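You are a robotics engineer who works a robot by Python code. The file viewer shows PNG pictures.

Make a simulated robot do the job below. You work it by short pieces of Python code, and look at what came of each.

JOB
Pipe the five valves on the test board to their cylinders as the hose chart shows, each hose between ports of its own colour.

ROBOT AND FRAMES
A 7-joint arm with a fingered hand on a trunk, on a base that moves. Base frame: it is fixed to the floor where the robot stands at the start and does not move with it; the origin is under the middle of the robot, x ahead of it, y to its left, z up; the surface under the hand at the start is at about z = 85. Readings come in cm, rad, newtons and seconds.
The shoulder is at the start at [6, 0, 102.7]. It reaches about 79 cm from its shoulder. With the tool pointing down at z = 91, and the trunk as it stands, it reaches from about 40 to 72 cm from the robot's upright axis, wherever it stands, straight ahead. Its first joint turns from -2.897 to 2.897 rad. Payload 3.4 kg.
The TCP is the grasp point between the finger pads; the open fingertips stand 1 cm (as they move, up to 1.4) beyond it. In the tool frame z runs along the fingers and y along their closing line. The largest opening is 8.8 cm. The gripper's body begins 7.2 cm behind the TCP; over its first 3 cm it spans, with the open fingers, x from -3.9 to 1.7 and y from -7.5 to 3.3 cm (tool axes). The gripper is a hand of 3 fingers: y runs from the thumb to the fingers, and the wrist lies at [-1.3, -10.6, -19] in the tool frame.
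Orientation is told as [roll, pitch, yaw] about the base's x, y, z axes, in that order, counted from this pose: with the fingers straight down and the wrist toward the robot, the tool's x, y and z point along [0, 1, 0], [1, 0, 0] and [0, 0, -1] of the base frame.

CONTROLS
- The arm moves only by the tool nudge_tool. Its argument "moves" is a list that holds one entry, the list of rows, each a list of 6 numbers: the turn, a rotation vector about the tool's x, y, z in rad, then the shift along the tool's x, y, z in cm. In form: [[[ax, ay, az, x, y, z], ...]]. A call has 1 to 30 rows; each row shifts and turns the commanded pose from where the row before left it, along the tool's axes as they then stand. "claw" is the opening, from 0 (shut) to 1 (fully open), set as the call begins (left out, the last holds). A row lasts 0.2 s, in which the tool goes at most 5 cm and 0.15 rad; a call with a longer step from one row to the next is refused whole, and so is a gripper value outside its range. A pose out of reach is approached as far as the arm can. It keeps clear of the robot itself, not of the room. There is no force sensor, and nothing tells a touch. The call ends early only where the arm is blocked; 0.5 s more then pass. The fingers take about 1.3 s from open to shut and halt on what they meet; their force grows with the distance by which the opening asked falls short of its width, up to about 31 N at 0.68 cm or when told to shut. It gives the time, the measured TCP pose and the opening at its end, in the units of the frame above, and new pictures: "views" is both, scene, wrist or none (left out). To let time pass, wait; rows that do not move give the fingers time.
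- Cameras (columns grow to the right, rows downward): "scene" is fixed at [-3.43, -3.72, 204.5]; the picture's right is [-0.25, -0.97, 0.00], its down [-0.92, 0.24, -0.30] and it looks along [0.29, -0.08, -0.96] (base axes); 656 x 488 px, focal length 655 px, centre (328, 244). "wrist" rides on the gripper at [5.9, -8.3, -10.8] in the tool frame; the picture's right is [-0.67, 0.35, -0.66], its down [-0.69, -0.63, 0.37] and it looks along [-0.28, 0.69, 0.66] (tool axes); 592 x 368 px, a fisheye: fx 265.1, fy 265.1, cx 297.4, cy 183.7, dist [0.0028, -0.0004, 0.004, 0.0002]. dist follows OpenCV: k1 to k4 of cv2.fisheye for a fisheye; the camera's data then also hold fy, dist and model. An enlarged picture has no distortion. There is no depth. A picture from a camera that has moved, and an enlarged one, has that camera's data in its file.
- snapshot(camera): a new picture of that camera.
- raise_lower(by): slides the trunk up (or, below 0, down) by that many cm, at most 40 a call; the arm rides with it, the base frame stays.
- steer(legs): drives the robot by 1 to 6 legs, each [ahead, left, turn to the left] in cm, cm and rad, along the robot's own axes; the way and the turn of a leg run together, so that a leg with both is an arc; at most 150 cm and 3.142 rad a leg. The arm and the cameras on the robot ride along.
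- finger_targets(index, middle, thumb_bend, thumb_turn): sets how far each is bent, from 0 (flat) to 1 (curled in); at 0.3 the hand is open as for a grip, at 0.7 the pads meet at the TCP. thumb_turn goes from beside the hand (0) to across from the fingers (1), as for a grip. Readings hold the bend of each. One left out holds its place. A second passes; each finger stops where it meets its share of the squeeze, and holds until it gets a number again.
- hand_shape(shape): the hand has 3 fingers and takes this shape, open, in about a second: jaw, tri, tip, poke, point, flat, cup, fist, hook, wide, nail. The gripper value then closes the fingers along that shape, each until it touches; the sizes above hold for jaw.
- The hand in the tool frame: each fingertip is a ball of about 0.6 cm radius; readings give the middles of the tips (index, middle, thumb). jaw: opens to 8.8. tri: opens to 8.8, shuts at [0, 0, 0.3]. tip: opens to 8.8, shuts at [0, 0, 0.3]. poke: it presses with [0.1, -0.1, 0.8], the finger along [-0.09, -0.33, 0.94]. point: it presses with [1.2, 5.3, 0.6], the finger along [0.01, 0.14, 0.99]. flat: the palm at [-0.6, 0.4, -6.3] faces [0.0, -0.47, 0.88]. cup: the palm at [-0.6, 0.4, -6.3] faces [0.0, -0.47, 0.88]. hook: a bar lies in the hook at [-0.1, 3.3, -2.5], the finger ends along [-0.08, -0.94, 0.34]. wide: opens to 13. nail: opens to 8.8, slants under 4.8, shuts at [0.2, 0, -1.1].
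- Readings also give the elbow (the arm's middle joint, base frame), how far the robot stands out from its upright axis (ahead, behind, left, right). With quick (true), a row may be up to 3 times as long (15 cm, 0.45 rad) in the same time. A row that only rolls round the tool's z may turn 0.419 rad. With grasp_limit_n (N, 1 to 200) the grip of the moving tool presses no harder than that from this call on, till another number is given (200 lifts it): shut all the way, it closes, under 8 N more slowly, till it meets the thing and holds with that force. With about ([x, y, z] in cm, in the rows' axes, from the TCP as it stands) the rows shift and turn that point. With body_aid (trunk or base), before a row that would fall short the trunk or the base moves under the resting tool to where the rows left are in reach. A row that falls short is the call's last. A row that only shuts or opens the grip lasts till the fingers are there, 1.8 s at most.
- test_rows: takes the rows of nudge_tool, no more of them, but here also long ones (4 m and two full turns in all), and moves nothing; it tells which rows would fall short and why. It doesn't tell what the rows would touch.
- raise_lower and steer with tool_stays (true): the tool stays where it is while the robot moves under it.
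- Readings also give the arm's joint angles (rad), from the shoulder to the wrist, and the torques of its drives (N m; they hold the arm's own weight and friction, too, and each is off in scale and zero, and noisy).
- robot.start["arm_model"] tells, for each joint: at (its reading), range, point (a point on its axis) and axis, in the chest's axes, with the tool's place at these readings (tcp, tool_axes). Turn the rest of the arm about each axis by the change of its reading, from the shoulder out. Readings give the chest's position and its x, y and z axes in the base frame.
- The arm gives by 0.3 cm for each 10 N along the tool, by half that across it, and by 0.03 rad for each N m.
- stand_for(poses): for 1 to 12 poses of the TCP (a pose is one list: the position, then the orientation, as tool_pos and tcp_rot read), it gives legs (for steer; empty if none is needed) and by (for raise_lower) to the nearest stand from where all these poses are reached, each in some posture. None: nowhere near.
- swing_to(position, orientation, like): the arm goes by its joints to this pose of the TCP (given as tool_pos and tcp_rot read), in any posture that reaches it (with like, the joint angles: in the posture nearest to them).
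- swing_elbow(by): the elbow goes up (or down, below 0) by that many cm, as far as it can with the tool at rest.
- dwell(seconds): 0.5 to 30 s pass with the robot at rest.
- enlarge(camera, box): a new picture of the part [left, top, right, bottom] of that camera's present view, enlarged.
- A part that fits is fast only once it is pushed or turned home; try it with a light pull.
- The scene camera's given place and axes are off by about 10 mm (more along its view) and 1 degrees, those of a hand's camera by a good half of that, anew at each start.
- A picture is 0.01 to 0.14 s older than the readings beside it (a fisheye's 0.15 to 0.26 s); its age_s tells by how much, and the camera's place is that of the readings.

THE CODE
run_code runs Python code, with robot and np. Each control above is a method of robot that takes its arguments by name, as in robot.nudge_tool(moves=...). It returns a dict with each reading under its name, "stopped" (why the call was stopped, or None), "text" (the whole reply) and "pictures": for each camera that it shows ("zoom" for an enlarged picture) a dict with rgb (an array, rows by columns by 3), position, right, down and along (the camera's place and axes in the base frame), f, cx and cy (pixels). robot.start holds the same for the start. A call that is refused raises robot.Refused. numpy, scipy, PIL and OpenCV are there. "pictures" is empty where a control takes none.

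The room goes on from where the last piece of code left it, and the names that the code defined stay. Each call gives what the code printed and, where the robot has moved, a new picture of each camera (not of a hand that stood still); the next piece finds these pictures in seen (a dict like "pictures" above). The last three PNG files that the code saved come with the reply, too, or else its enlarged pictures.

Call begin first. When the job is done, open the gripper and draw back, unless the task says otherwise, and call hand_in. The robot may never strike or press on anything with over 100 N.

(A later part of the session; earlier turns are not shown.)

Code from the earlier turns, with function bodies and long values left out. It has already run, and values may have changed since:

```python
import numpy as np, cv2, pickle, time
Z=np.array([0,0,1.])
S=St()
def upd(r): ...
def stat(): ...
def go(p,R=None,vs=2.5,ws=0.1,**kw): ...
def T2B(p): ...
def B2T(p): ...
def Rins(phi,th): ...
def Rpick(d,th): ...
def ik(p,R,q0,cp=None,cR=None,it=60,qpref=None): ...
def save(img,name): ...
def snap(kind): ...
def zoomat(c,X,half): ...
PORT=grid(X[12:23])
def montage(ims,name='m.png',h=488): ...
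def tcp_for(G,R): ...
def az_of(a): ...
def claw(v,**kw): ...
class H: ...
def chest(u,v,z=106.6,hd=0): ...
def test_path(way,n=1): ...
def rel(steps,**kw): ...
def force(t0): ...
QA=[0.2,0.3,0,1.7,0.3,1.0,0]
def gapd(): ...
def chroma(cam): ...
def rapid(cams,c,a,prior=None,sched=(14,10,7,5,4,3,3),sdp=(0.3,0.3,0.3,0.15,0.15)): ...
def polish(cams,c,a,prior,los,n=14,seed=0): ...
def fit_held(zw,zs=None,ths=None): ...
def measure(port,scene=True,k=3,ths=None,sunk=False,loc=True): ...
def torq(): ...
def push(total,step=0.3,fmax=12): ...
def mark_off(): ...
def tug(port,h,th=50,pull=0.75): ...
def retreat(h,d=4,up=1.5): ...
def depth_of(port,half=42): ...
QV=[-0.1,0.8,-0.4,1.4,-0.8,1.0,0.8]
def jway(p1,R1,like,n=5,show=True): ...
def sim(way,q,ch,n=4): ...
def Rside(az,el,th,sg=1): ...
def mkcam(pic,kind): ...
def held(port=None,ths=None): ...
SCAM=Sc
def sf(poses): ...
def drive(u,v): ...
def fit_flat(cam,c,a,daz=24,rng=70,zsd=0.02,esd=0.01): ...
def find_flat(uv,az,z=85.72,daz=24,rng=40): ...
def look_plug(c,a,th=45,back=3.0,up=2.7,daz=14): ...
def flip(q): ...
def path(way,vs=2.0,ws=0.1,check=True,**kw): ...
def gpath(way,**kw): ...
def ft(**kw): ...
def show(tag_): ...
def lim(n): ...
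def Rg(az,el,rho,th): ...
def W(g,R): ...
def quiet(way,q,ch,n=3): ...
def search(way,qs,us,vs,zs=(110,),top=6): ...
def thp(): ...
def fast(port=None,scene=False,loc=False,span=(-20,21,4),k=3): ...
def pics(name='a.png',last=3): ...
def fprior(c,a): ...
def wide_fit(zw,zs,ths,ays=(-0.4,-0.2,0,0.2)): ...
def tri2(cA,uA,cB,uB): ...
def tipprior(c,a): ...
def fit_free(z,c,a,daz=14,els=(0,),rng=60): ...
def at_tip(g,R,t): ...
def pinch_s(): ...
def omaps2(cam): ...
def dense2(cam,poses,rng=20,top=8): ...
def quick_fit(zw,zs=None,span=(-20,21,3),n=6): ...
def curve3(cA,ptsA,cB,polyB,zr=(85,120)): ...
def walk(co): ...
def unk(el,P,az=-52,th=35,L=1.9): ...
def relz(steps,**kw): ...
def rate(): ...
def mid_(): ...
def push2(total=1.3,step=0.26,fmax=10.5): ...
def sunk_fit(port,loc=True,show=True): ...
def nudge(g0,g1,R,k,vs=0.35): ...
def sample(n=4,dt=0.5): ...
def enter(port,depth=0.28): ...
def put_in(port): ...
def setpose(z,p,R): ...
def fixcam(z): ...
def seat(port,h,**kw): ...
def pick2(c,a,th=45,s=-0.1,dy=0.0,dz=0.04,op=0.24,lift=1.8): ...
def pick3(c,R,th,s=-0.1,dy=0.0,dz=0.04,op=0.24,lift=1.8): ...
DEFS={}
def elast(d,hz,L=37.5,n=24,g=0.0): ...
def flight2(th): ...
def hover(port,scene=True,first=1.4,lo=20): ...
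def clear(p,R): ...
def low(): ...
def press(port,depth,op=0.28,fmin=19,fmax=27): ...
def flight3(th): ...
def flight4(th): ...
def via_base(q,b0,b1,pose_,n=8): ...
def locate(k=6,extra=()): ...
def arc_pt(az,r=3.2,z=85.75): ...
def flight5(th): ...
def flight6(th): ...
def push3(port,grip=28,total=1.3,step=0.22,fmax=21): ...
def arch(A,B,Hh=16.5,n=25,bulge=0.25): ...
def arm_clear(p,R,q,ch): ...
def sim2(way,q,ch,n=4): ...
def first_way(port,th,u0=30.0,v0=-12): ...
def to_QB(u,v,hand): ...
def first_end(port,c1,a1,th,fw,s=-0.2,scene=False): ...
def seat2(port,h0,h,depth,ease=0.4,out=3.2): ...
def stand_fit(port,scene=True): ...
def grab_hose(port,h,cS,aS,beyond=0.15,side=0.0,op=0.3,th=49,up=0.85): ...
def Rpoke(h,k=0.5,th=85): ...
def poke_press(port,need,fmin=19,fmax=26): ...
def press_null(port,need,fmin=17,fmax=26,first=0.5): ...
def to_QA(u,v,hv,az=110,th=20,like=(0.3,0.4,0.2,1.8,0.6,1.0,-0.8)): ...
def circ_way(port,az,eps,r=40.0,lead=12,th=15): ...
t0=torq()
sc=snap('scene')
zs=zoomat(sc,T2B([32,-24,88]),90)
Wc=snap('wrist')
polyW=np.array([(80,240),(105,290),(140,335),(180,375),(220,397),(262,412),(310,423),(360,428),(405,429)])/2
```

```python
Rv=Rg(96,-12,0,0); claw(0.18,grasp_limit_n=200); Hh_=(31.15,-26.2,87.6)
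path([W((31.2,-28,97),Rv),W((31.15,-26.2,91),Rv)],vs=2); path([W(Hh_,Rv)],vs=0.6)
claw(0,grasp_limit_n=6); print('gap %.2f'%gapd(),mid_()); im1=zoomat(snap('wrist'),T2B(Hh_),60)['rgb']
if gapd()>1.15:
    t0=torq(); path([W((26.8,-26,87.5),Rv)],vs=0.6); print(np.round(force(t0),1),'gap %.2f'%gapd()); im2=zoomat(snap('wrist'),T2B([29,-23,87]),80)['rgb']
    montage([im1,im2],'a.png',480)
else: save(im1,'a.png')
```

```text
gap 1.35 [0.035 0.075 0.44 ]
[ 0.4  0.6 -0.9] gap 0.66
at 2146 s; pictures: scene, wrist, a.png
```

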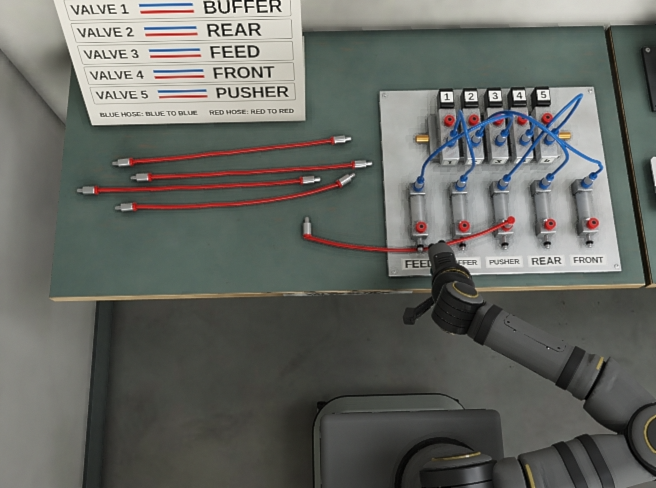

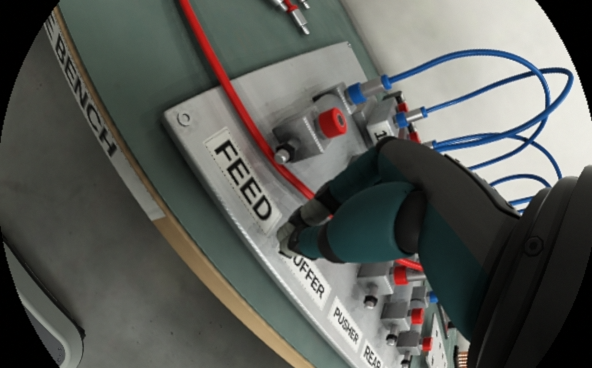

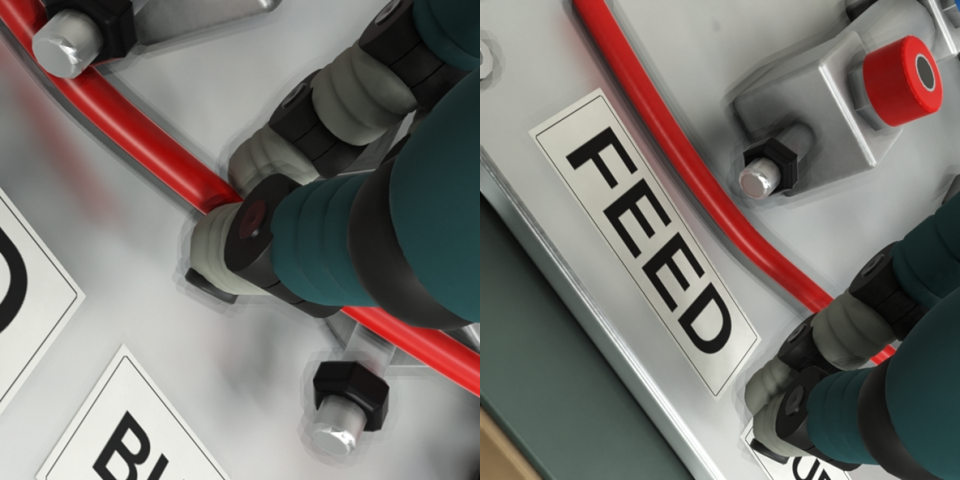

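```python
Rv=Rg(100,0,0,0); go(S.p+Z*3,S.R,vs=1); claw(0.22,grasp_limit_n=200)
path([W((30.8,-26.4,91),Rv),W((30.8,-26.4,86.8),Rv)],vs=0.8); t0=torq(); H.p,H.R=S.p.copy(),S.R.copy()
for k in range(6):
    rel([(-Z*0.15,np.zeros(3),0.15)]); F=force(t0); zt=(S.p+S.R@mid_())[2]; print('%.2f %.1f'%(zt,F[2]))
    if F[2]<-2.5: break
rel([(Z*0.25,np.zeros(3),0.15)])
claw(0,grasp_limit_n=7); print('gap %.2f'%gapd(),mid_()); save(zoomat(snap('wrist'),T2B([30.8,-26.4,87]),60)['rgb'],'a.png')
```

```text
86.69 -0.4
86.59 -0.5
86.57 -3.1
gap 1.60 [ 0.065 -0.105  0.35 ]
at 2156 s; pictures: scene, wrist, a.png
```

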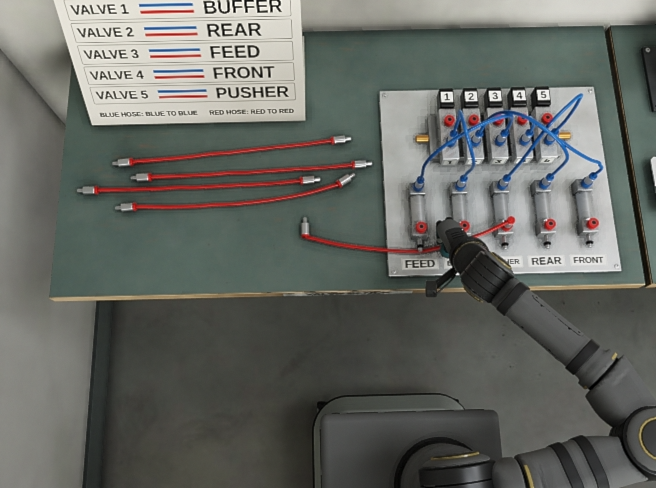

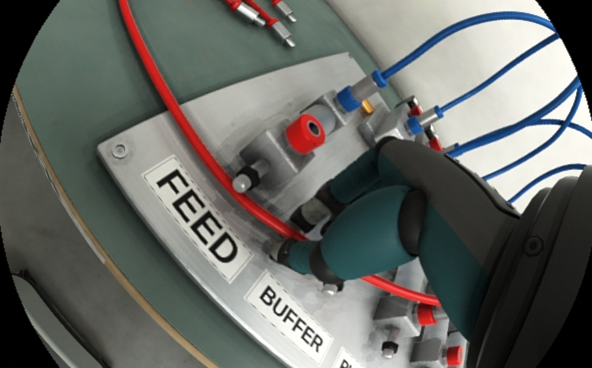

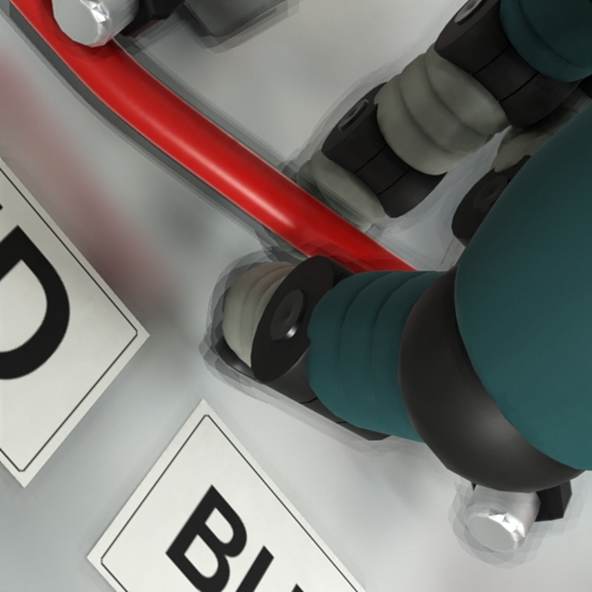

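```python
upd(robot.dwell(seconds=0.8)); print('gap %.2f'%gapd(),mid_()); im1=zoomat(snap('wrist'),S.p,60)['rgb']
go(S.p+T2B([-3.8,0.2,0.1]),S.R,vs=0.45); print('gap %.2f'%gapd(),mid_()); im2=zoomat(snap('wrist'),T2B([28,-23,87]),80)['rgb']
montage([im1,im2],'a.png',480)
```

```text
gap 0.87 [0.06 0.02 0.41]
go err [ 0.067 -0.56   0.08 ] 0.00412552937855747
gap 0.89 [0.015 0.015 0.415]
at 2160 s; pictures: scene, wrist, a.png
```

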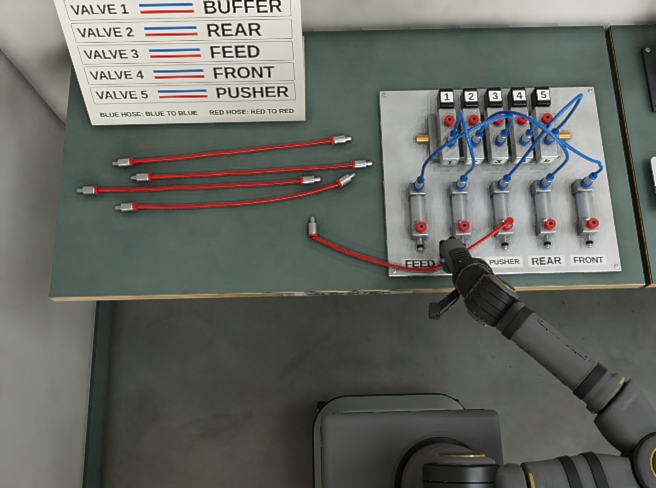

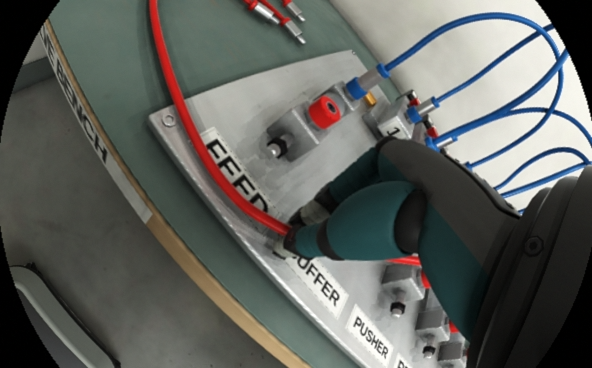

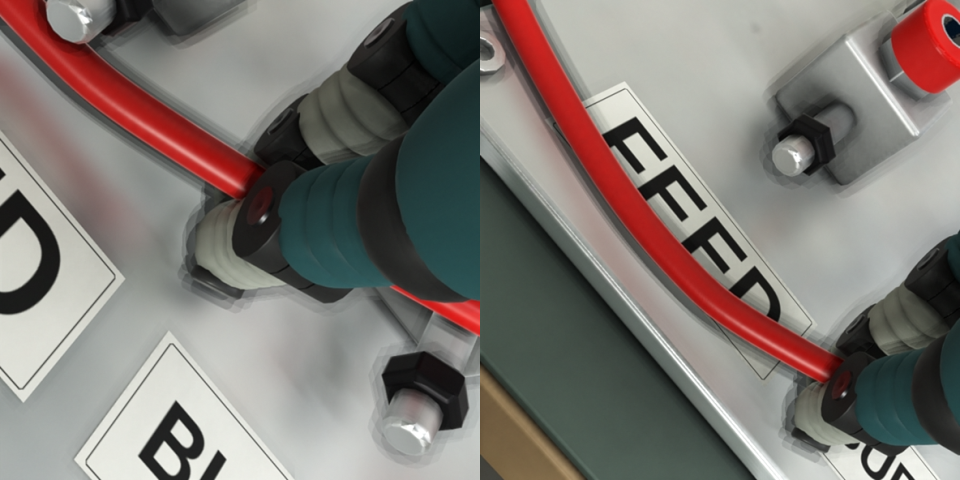

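```python
Rv=Rg(92,0,0,0); t0=torq()
way=[W((27.5,-27,93.5),Rv),W((33,-30,95.5),Rv),W((33.7,-33.5,97.5),Rv),W((33.9,-36,99),Rv)]
q=sim2([(S.p,S.R)]+way,S.q,(S.cp,S.cR)); path(way,vs=0.8); print('gap %.2f'%gapd(),np.round(force(t0),1))
montage([zoomat(snap('wrist'),PORT['c3r']+Z*4,70)['rgb'],zoomat(SCAM,PORT['c3r']+Z*5,45)['rgb']],'a.png',480)
```

```text
[ 27.3 -26.7  87. ] q [ 1.55  1.27  1.35  2.36  1.09 -0.73 -2.22] err 0.00 fore 9.0 hand 9.0 chart 9.0
[ 27.5 -27.   93.8] q [ 1.62  1.06  1.57  2.38  1.37 -0.76 -2.15] err 0.00 fore 9.0 hand 9.0 chart 9.0
[ 33.  -30.   95.8] q [ 1.49  1.05  1.52  2.12  1.55 -0.74 -2.38] err 0.00 fore 9.0 hand 4.7 chart 9.0
[ 33.7 -33.5  97.8] q [ 1.54  1.09  1.56  2.02  1.67 -0.78 -2.57] err 0.00 fore 9.0 hand 4.6 chart 9.0
[ 33.9 -36.   99.3] q [ 1.57  1.15  1.61  1.96  1.71 -0.85 -2.69] err 0.00 fore 9.0 hand 4.8 chart 9.0
gap 0.83 [  5.  -11.3   6.9]
at 2166 s; pictures: scene, wrist, a.png
```

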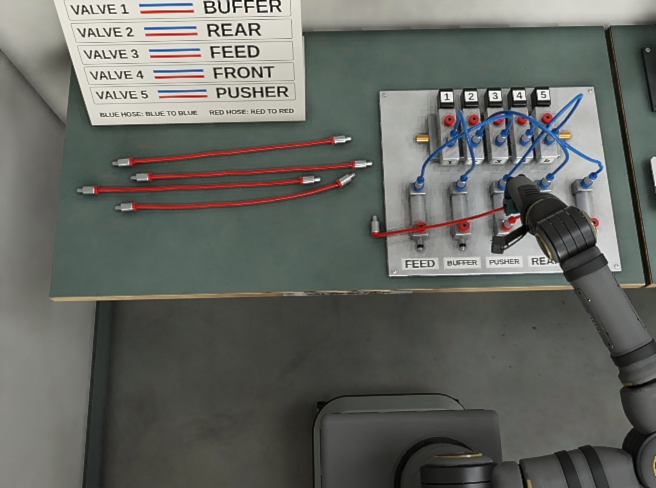

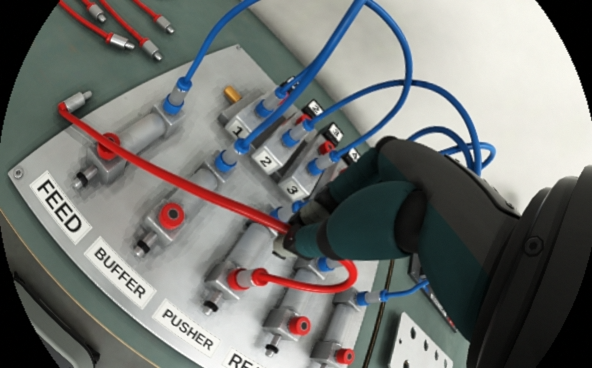

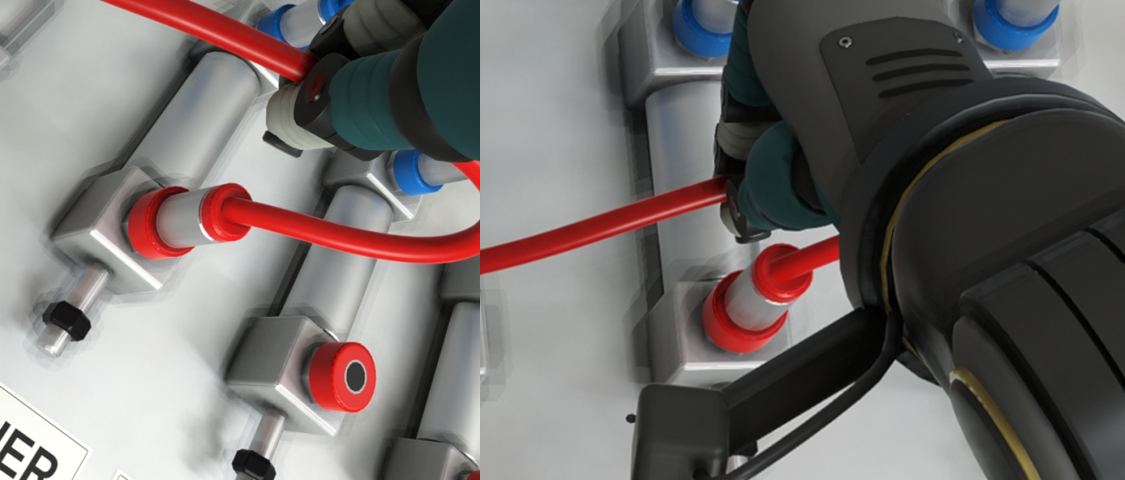

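```python
path([W((33.9,-33.5,102.3),Rv)],vs=0.6); im1=zoomat(snap('wrist'),PORT['c3r']+Z*4,70)['rgb']; upd(robot.dwell(seconds=2))
path([W((33.9,-28,99.5),Rv)],vs=0.6); im2=zoomat(snap('wrist'),PORT['c3r']+Z*4,70)['rgb']; print(gapd())
montage([im1,im2],'a.png',480)
```

```text
0.8309632964216892
at 2172 s; pictures: scene, wrist, a.png
```

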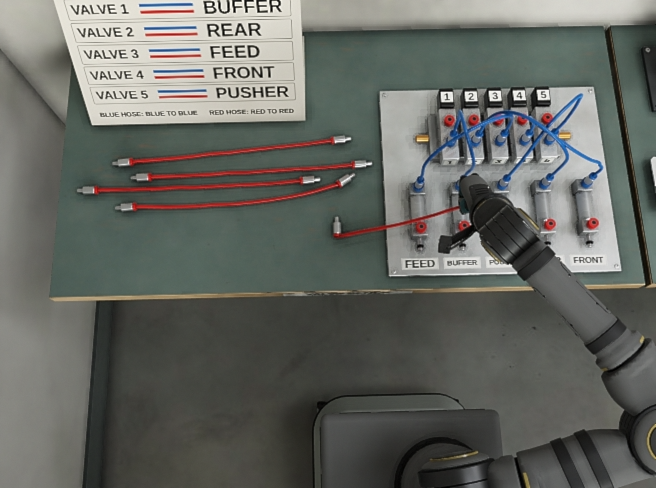

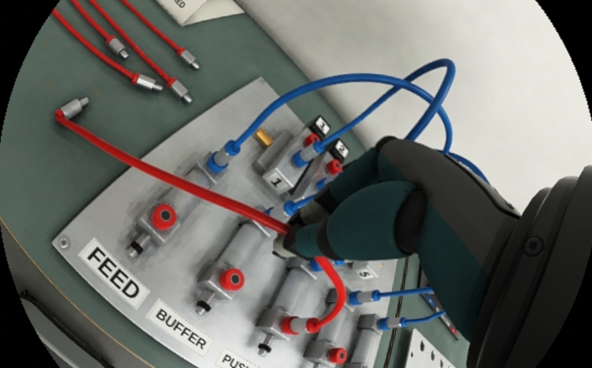

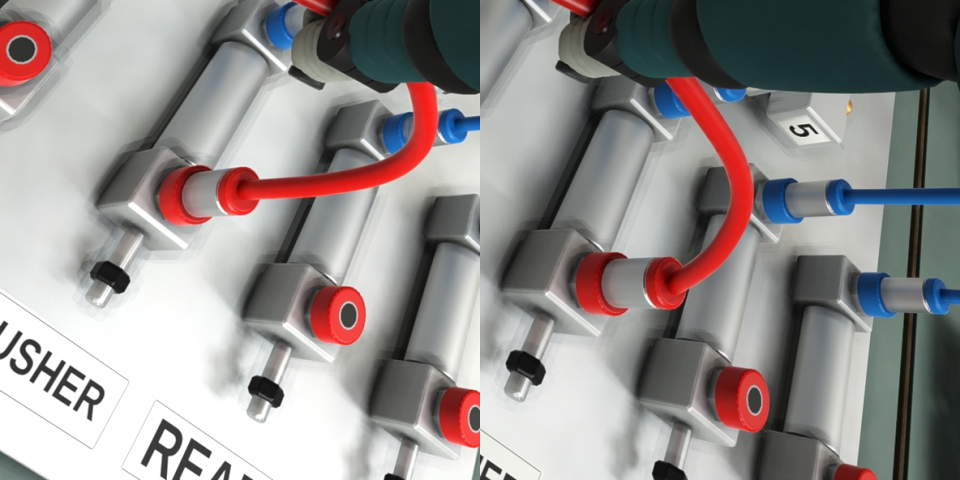

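```python
path([W((33.6,-27,98),Rv)],vs=0.5); claw(0.3,grasp_limit_n=200); go(S.p+Z*5,S.R,vs=0.9)
path([W((30,-20,106),Rg(92,0,0,10))],vs=2); upd(robot.dwell(seconds=2))
sc=snap('scene'); save(zoomat(sc,T2B([34,-20,90]),120)['rgb'],'a.png'); save(zoomat(snap('wrist'),PORT['c3r']+Z*4,60)['rgb'],'b.png')
```

```text
at 2180 s; pictures: scene, wrist, a.png, b.png
```

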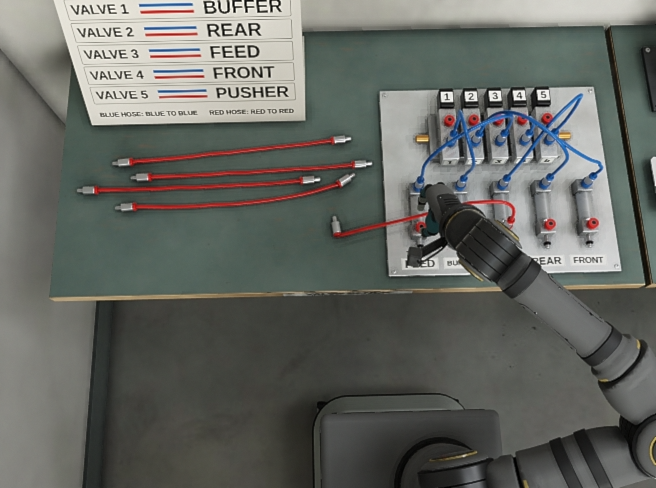

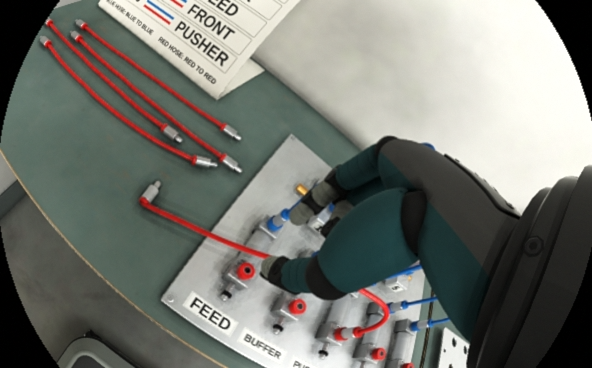

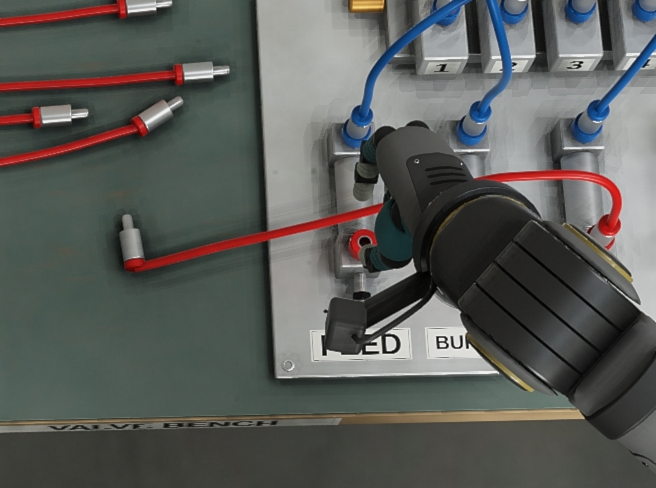

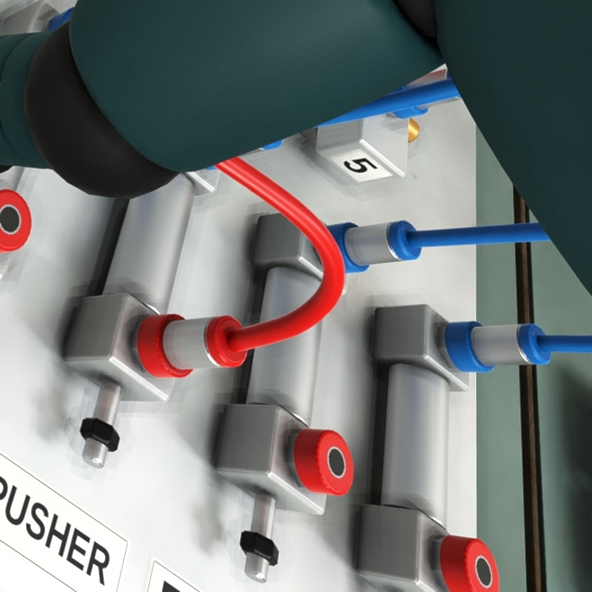

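```python
H.col='r'; c,a,zs,v=find_flat((35.7,-6.9),5)
th=48
def flightR(th,h=-148):
    return [W((34.5,-6,87.6),Rg(50,0,0,th)),W((33,-5,88),Rg(97,0,0,th)),W((34,-8,98),Rg(92,-10,0,th)),W((37,-15,108),Rg(82,-12,0,th)),W((43,-26,117),Rg(52,-2,0,th)),W((50,-39,119),Rg(-4,5,10,th)),W((56,-46,114),Rg(-20,-12,25,th)),W((57,-47.5,105),Rg(-23,-42,45,th)),W((54.7,-47.1,97.3),Rins(h,th))]
way=[W(B2T(c+Z*2.7-3*a),Rpick(a,th)),W(B2T(c),Rpick(a,th))]+flightR(th)+[W((54.3,-47.1,93.3),Rins(-148,th))]
qs=[[0.3,0.8,0.3,1.8,0.0,-0.5,0.5],[0.3,0.8,0.3,1.8,1.0,0.5,-0.5],[-0.4,0.8,0.1,1.9,-0.6,-0.55,1.3],[0.3,0.8,0.3,1.8,-1.0,0.5,1.5]]
print('all'); out=search(way,qs,(-6,-2,2),(-45,-38,-30,-22),zs=(110,))
print('late'); out=search(way[6:],[QA,QV],(-6,-2,2),(-45,-38,-30,-22),zs=(110,))
print('early'); out=search(way[:8],qs,(-18,-14,-10),(-38,-30,-22,-14),zs=(110,))
```

```text
plug [35.537 -7.006 85.72 ] az 7.8 score 0.62
all
margin 0.27 base (-2,-45,110) posture 2 elbow z 115 [-1.29  1.02  0.04  1.38  2.2  -1.42  0.4 ] [-0.21  1.25  0.07  0.65  2.24 -1.7  -2.04]
margin 0.23 base (-2,-45,110) posture 0 elbow z 115 [-0.9   1.13  0.61  1.38  1.77 -1.7   0.52] [-0.17  1.25  0.2   0.65  2.12 -1.73 -2.02]
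margin 0.19 base (2,-45,110) posture 2 elbow z 119 [-1.33  0.99  0.09  1.43  2.22 -1.46  0.47] [-0.22  1.01  0.06  1.09  2.27 -1.58 -1.88]
margin 0.19 base (2,-45,110) posture 0 elbow z 117 [-0.95  1.13  0.65  1.43  1.81 -1.74  0.6 ] [-0.13  1.02  0.22  1.09  2.16 -1.63 -1.84]
margin 0.12 base (-2,-45,110) posture 1 elbow z 114 [-0.68  1.36  1.01  1.38  1.4  -1.96  0.52] [-0.13  1.26  0.31  0.65  2.03 -1.75 -2.  ]
margin 0.10 base (-2,-38,110) posture 1 elbow z 116 [-0.43  1.31  1.07  1.75  1.38 -1.98  0.68] [-0.04  1.16  0.18  0.82 -1.04  1.59  1.11]
late
margin 0.19 base (2,-38,110) posture 0 elbow z 116 [ 0.29 -0.71  0.45  2.42  0.47  0.42  0.83] [ 2.45 -1.27  2.04  1.2   0.11  1.24  0.73]
margin 0.19 base (2,-38,110) posture 1 elbow z 117 [-0.26 -0.62  0.08  2.42 -0.42  0.41  1.6 ] [ 2.46 -1.25  2.09  1.2   0.06  1.24  0.76]
margin 0.17 base (2,-45,110) posture 0 elbow z 116 [ 0.36 -0.7   0.73  2.31  0.32  0.42  1.2 ] [ 2.37 -1.3   2.06  1.09  0.13  1.4   0.81]
margin 0.13 base (2,-30,110) posture 0 elbow z 116 [ 0.28 -0.68  0.15  2.45  0.64  0.46  0.38] [ 2.58 -1.28  2.02  1.22  0.12  1.11  0.63]
margin 0.13 base (2,-30,110) posture 1 elbow z 117 [-0.24 -0.69 -0.2   2.45 -0.16  0.39  1.07] [ 2.6  -1.25  2.07  1.22  0.07  1.11  0.66]
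margin 0.09 base (-2,-38,110) posture 1 elbow z 113 [-0.22 -0.45  0.07  2.31 -0.42  0.34  1.57] [ 2.63 -1.38  2.06  0.83  0.13  1.41  0.73]
early
margin 0.52 base (-14,-38,110) posture 2 elbow z 119 [-1.1   0.97 -0.11  1.48  2.11 -1.16  0.3 ] [ 2.06 -0.77  1.89  1.41 -0.41  0.77  2.33]
margin 0.40 base (-18,-38,110) posture 0 elbow z 116 [-0.64  1.1   0.46  1.35  1.64 -1.43  0.3 ] [-0.27  0.59 -0.01  1.16 -1.23  1.13  2.61]
margin 0.38 base (-18,-30,110) posture 0 elbow z 120 [-0.46  0.93  0.46  1.7   1.56 -1.32  0.44] [ 0.31  0.59  0.62  1.26 -1.58  1.15  2.62]
margin 0.37 base (-18,-22,110) posture 1 elbow z 117 [ 0.21  1.17  1.01  1.97  1.05 -1.66  0.39] [ 0.18  0.52  0.16  1.27 -1.34  0.85  2.54]
margin 0.37 base (-18,-30,110) posture 1 elbow z 116 [-0.08  1.22  0.97  1.7   1.16 -1.69  0.36] [-0.01  0.53  0.14  1.26 -1.33  1.    2.6 ]
margin 0.36 base (-18,-38,110) posture 2 elbow z 117 [-1.05  1.04 -0.15  1.35  2.13 -1.13  0.2 ] [ 0.07  0.65  0.55  1.16 -1.54  1.29  2.64]
at 2180 s; pictures: 3493_zoom.png
```

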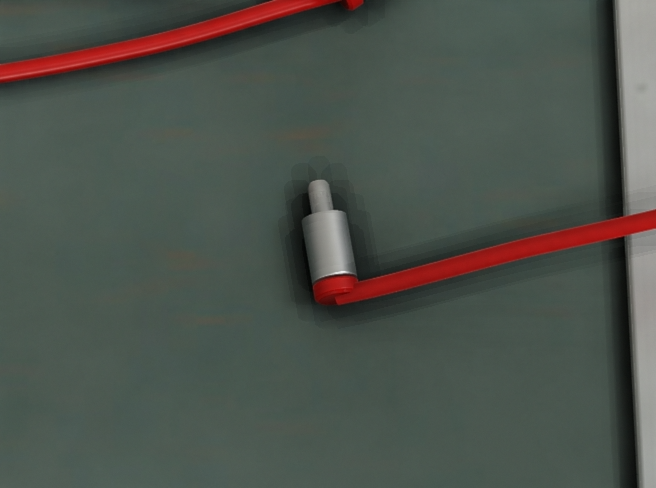

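```python
def best_final(port,hs,bases,th=48):
    pu,pv,pz=B2T(PORT[port])
    for h in hs:
        for b in bases:
            p,R=W((pu,pv,93.4),Rins(h,th)); ch=chest(*b); best=None
            for q3 in (-1.0,-0.5,0,0.5):
                q,e,an,P=ik(p,R,np.array([0,1.1,q3,1.0,-0.4,1.2,0.7]),ch[0],ch[1],qpref=np.array([0,1.1,q3,1.0,-0.4,1.2,0.7]))
                if e>0.2 or an>0.02: continue
                q,e,fo,ha=arm_clear(p,R,q,ch)
                if best is None or fo>best[0]: best=(fo,ha,q)
            if best: print(h,b,'fore %.1f hand %.1f'%best[:2],np.round(best[2],2))
            else: print(h,b,'no')
best_final('v5r',(-135,-150,-165),[(2,-20,110),(2,-32,110),(2,-45,110)])
```

```text
-135 (2, -20, 110) fore -2.3 hand 1.0 [-0.28  1.02 -0.8   1.38 -0.39  0.73  0.67]
-135 (2, -32, 110) fore -1.4 hand 1.0 [-0.05  0.8  -0.04  1.46 -1.05  1.14  1.15]
-135 (2, -45, 110) fore -1.0 hand 1.0 [-0.27  0.87  0.02  1.34 -0.94  1.37  1.23]
-150 (2, -20, 110) fore -1.6 hand 3.5 [-0.17  1.16 -0.77  1.07 -0.28  1.06  0.72]
-150 (2, -32, 110) fore -0.4 hand 3.5 [-0.03  0.95 -0.05  1.19 -0.89  1.37  1.15]
-150 (2, -45, 110) fore -0.6 hand 3.5 [-0.39  1.04 -0.26  1.05 -0.61  1.53  1.18]
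-165 (2, -20, 110) fore -3.9 hand 3.5 [ 0.03  1.36 -0.76  0.58 -0.18  1.47  0.79]
-165 (2, -32, 110) fore -0.6 hand 3.5 [-0.    1.14 -0.07  0.83 -0.76  1.63  1.15]
-165 (2, -45, 110) fore -2.6 hand 3.5 [-0.44  1.32 -0.73  0.68 -0.1   1.77  1.08]
at 2180 s; pictures: none, as the robot has not moved
```

```python
to_QA(-14,-14,-6,az=30,th=10,like=(0,0.3,0,1.8,0,0.9,0.8)); print(B2T(S.p))
th=10; path([(tcp_for(c+Z*8,Rpick(a,th)),Rpick(a,th))],vs=2.2); claw(0.25)
c1,a1,v=look_plug(c,a,th,back=2,up=2.7)
way=[W((35,-6,86.9),Rg(50,0,0,th)),W((33,-4.8,86.9),Rg(99,0,0,th)),W((32.8,-4.0,85.85),Rg(99,0,0,th))]
if v>0.55 and test_path(way) and pick2(c1,a1,th,s=0.1,lift=1.0):
    path(way,vs=1.0,ws=0.1,check=False); print(gapd()); claw(0.28,grasp_limit_n=200); go(S.p+Z*4,S.R,vs=1.0)
    path([W((32,-9,94),Rg(99,0,0,45))],vs=2)
    save(zoomat(SCAM,T2B([33,-5,86]),45)['rgb'],'a.png'); stat()
```

```text
swing q [-0.305  0.08   0.155  2.016 -0.801  0.991  1.997] elbow [-23.089 -11.954 136.26 ]
[ 31.82  -5.98 105.03]
wrist fit [35.459 -6.968 85.718] az 8.0 score 0.78 shift [-0.077  0.037 -0.002]
pick err [ 0.11 -0.04 -0.01] tip gaps 2.15 2.19 1.99 mid [ 0.03  -0.095  0.33 ]
2.063710250980016
t 2208.1 p [ 29.44 -15.61  94.12] rpy [0.786, 0.0, -0.052] w 2.52 q [ 1.276  0.86   1.052  2.131 -2.44  -0.374  2.114] chest [-16.78 -10.87 110.35] base [-16.8, -10.69, -0.212]
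at 2208 s; pictures: scene, wrist, a.png
```

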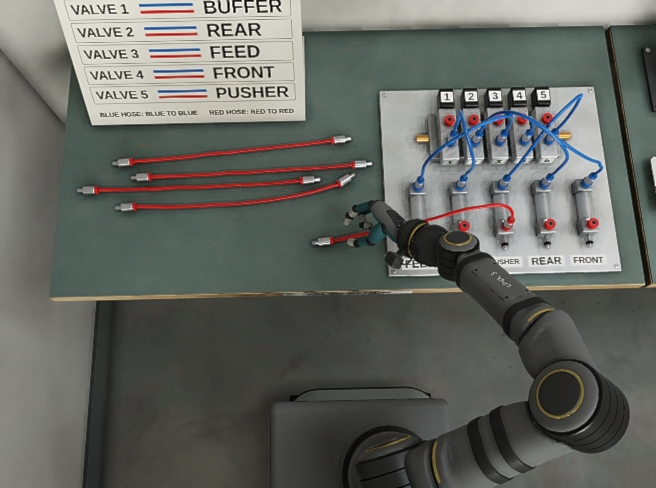

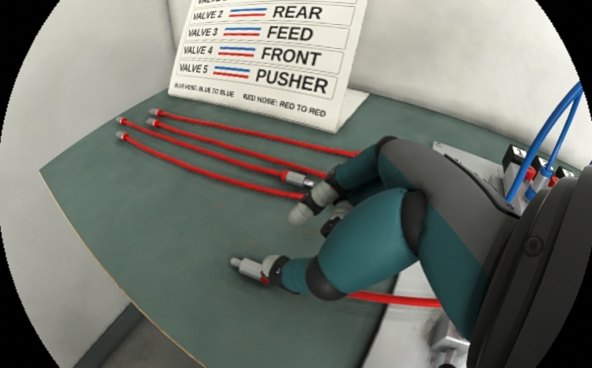

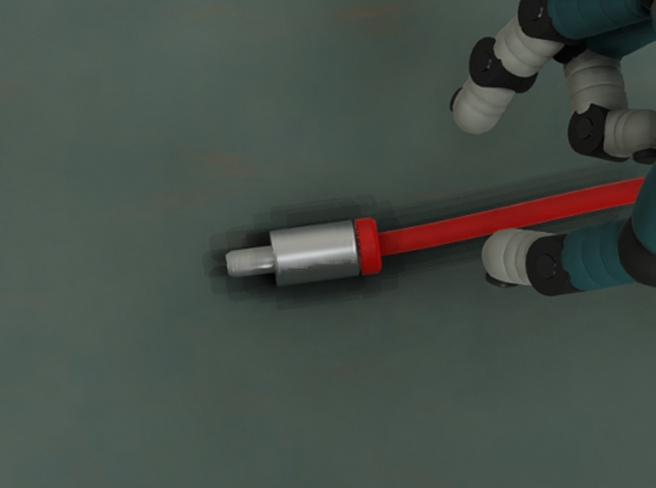

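```python
H.col='r'; c,a,zs,v=find_flat((32.8,-4.1),97); th=50
def second_plan(cport,vport,g,az,th,h=-147):
    cu,cv,_=B2T(PORT[cport]); pu,pv,_=B2T(PORT[vport]); azf=np.degrees(np.arctan2(pv-cv,pu-cu))
    Rm=Rg(max(55,azf+25),-18,0,th); rho=((h-180-azf+180)%360)-180
    E=np.array([52,cv+(pv-cv)*0.75+2.5,116]); D=np.array([38,cv+18.5,116]); shift=(E-D)[:2]
    w1=[W((g[0]+0.5,g[1]-1.5,92),Rg(az-2,-8,0,th)),W((g[0]+1.5,cv+27,103),Rg(88,-12,0,th)),W(D,Rm)]
    w2=[W((56.5,pv+1,112),Rg(32,-32,4,th)),W((57,pv-0.2,104.5),Rg(28,-58,6,th)),W((54.8,pv,97.3),Rins(h,th))]
    return w1,shift,W(E,Rm),w2
w1,shift,wE,w2=second_plan('c3r','v5r',B2T(c),az_of(a),th); bF=np.array([2,-34.]); bS=bF-shift; print(bS,shift)
qq=ik(*W(B2T(c),Rpick(a,th)),np.array([0.59,0.76,0.32,1.95,1.22,0.83,-1.48]),*chest(*bS,110),qpref=np.array([0.59,0.76,0.32,1.95,1.22,0.83,-1.48]))[0]
q=sim2([W(B2T(c),Rpick(a,th))]+w1,qq,chest(*bS,110)); print('--')
q=sim2([wE]+w2+[W((54.3,-47.1,93.3),Rins(-147,th))],q,chest(*bF,110))
```

```text
plug [32.85 -4.64 85.72] az 96.4 score 0.79
[-12.  -11.1] [ 14.  -22.9]
[32.9 -4.9 85.9] q [ 0.74  0.83  0.41  2.12  1.58  0.71 -1.78] err 0.00 fore 9.0 hand 9.0 chart 9.0
[33.4 -6.3 92.2] q [ 0.75  0.51  0.46  2.23  1.53  0.63 -1.59] err 0.00 fore 9.0 hand 9.0 chart 9.0
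[ 34.3 -11.1 103.2] q [ 0.8   0.12  0.41  2.19  1.23  0.74 -1.05] err 0.00 fore 9.0 hand 8.3 chart 9.0
[ 37.9 -19.5 116.2] q [ 0.87 -0.15  0.45  1.96  0.64  0.62  0.01] err 0.00 fore 9.0 hand 9.0 chart 9.0
--
[ 51.9 -42.4 116.2] q [ 0.87 -0.15  0.45  1.96  0.64  0.62  0.01] err 0.00 fore 9.0 hand 6.6 chart 9.0
[ 56.4 -46.1 112.2] q [ 0.88  0.13  0.76  1.79 -0.68  0.65  1.33] err 0.00 fore 9.0 hand 6.6 chart 9.0
[ 57.  -47.3 104.8] q [ 0.56  0.51  0.66  1.55 -1.1   1.13  1.43] err 0.00 fore 8.6 hand 5.3 chart 9.0
[ 54.9 -47.   97.5] q [ 0.24  0.89  0.46  1.23 -1.22  1.56  1.21] err 0.00 fore 2.4 hand 3.7 chart 9.0
[ 54.4 -47.   93.5] q [ 0.19  0.93  0.36  1.27 -1.18  1.47  1.28] err 0.00 fore -0.1 hand 3.3 chart 9.0
at 2208 s; pictures: 3519_zoom.png
```

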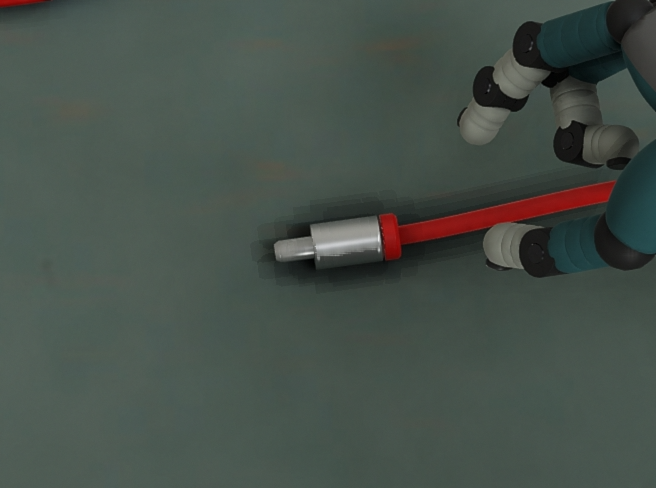

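```python
go(S.p+Z*10,S.R); to_QA(bS[0],bS[1],-5,az=97,th=th,like=(0.7,0.3,0.4,2.1,1.4,0.8,-1.3)); print(B2T(S.p))
path([(tcp_for(c+Z*8-2*a,Rpick(a,th)),Rpick(a,th))],vs=2.2); claw(0.26)
c1,a1,v=look_plug(c,a,th); save(H.look,'a.png'); stat()
q=sim2([W(B2T(c1+Z*1.8),Rpick(a1,th))]+w1,S.q,(S.cp,S.cR)); print(test_path([W(B2T(c1+Z*1.8),Rpick(a1,th))]+w1))
```

```text
swing q [ 0.682  0.201  0.391  2.149  1.299  0.916 -1.056] elbow [-21.102 -15.511 135.16 ]
[ 33.895  -5.205 105.02 ]
wrist fit [32.94  -4.74  85.722] az 96.8 score 0.88 shift [ 0.09  -0.1    0.002]
t 2222.0 p [ 30.82 -14.42  88.43] rpy [0.88, 0.0, -0.1] w 2.64 q [ 0.712  0.744  0.326  2.105  1.491  0.799 -1.649] chest [-14.08  -8.67 110.34] base [-13.9, -8.38, -0.213]
[33.  -5.  87.7] q [ 0.69  0.77  0.39  2.14  1.58  0.73 -1.73] err 0.00 fore 9.0 hand 9.0 chart 9.0
[33.4 -6.3 92.2] q [ 0.7   0.51  0.42  2.23  1.56  0.64 -1.61] err 0.00 fore 9.0 hand 9.0 chart 9.0
[ 34.3 -11.1 103.2] q [ 0.74  0.12  0.38  2.2   1.25  0.74 -1.07] err 0.00 fore 9.0 hand 8.3 chart 9.0
[ 37.9 -19.5 116.2] q [ 0.82 -0.15  0.42  1.97  0.63  0.6   0.02] err 0.00 fore 9.0 hand 9.0 chart 9.0
True
at 2222 s; pictures: scene, wrist, a.png
```

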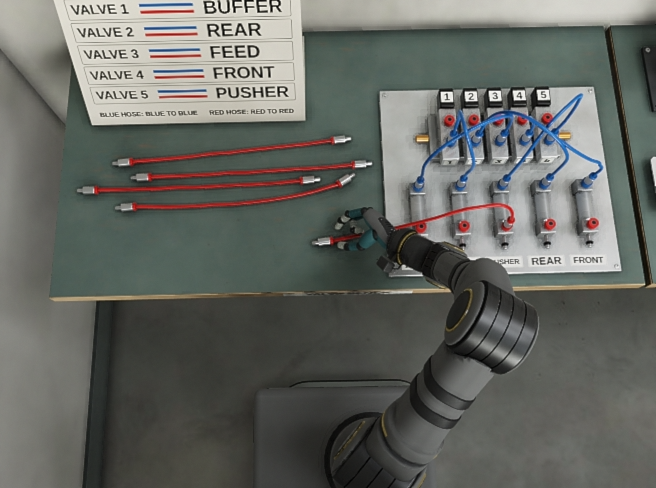

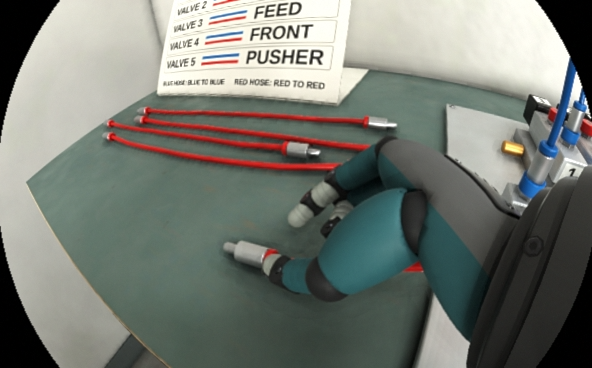

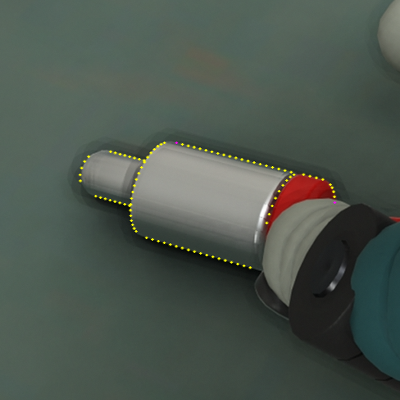

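```python
g=B2T(c1); Rm=Rg(58,-8,0,th)
w1=[W((g[0]+0.5,g[1]-1.5,92),Rg(95,0,0,th)),W((g[0]+1.5,-10.9,103),Rg(88,0,0,th)),W((38,-19.4,116),Rm)]
H.shots=[]; H.col='r'
if test_path([W(B2T(c1+Z*1.8),Rpick(a1,th))]+w1) and pick2(c1,a1,th,s=-0.2):
    path(w1,vs=2.4,ws=0.13,check=False); print('gap %.2f'%gapd(),S.q)
    fast(span=(-28,17,4)); pinch_s(); pics(last=1)
```

```text
pick err [ 0.06 -0.08  0.09] tip gaps 2.34 2.06 2.04 mid [ 0.1   -0.075  0.39 ]
gap 2.18 [ 0.775 -0.112  0.29   2.016  0.993  0.656 -0.304]
t2232 score 0.61/0.00 th 45.8 ay 0.01 c [ 0.252 -0.098  0.255] dtip -0.00 axis [ 0.539  0.84  -0.068]
pinch at s 0.09, plug outward by -0.18, gap 2.18
at 2231 s; pictures: scene, wrist, a.png
```

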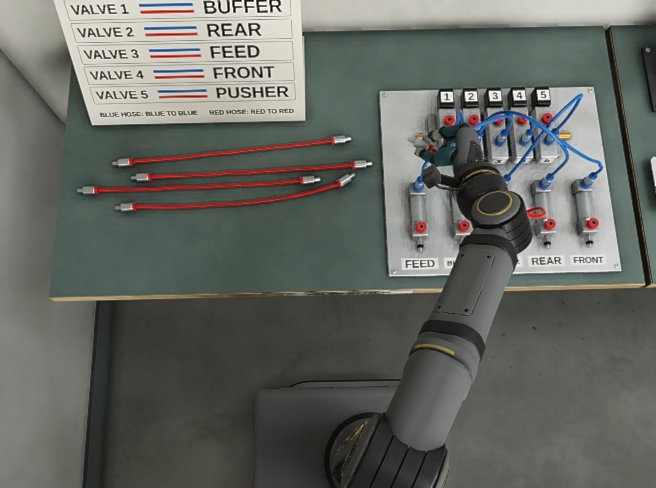

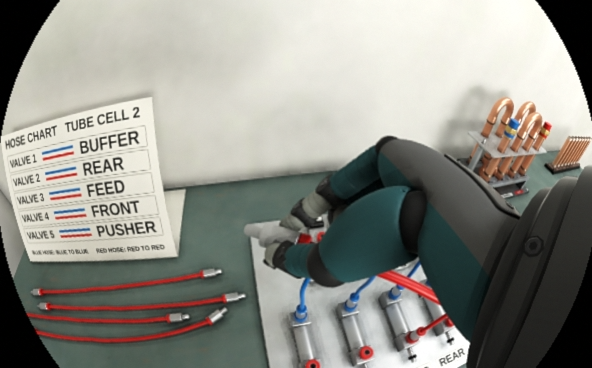

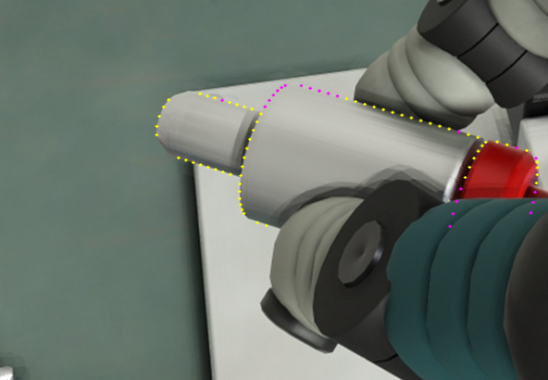

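```python
fast(span=(-20,13,4))
if thp()>35 and gapd()>1.8:
    drive(1.8,-34); print('gap %.2f'%gapd(),B2T(S.p),B2T(S.cp)); 
    if gapd()>1.8:
        path([W((56.5,-46,112.5),Rg(30,-22,4,th))],vs=2.0,ws=0.12); fast(span=(-28,17,4)); pinch_s()
pics(last=2)
```

```text
t2232 score 0.60/0.00 th 45.9 ay 0.01 c [ 0.253 -0.099  0.251] dtip -0.00 axis [ 0.539  0.839 -0.068]
gap 2.18 [ 51.605 -42.257 116.28 ] [  1.644 -33.901 110.38 ]
t2235 score 0.74/0.00 th 39.5 ay 0.02 c [ 0.107 -0.182  0.253] dtip -0.00 axis [ 0.854  0.483 -0.193]
pinch at s 0.04, plug outward by -0.10, gap 2.23
at 2235 s; pictures: scene, wrist, a.png
```

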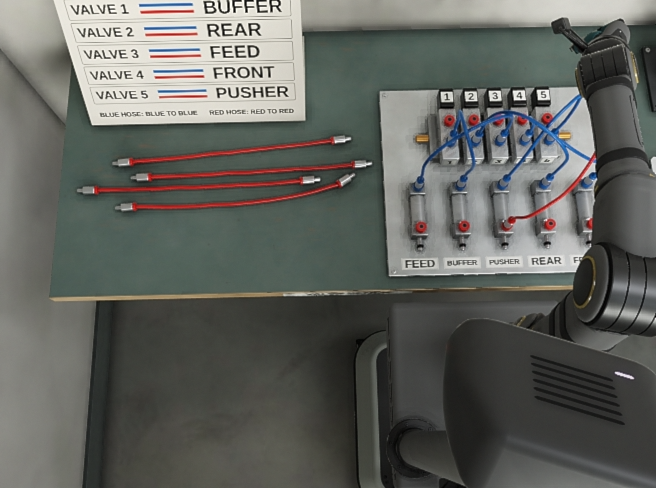

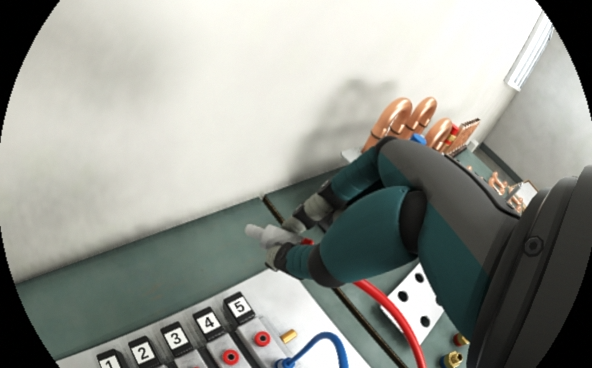

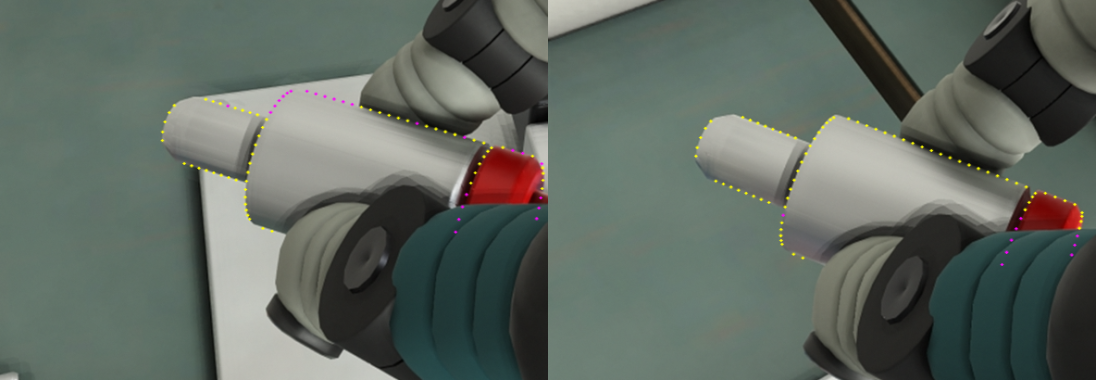

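```python
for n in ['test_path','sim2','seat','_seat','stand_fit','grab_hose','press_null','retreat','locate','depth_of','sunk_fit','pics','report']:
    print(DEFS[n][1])
stat(); print(B2T(S.p)); print(thp(),gapd())
```

```text
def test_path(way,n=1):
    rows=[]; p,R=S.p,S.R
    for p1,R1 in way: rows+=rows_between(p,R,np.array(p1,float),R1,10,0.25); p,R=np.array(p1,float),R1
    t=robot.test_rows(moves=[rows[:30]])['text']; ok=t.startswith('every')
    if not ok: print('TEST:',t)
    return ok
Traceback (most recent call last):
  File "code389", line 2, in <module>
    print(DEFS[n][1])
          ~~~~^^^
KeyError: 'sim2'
at 2235 s; pictures: none, as the robot has not moved
```

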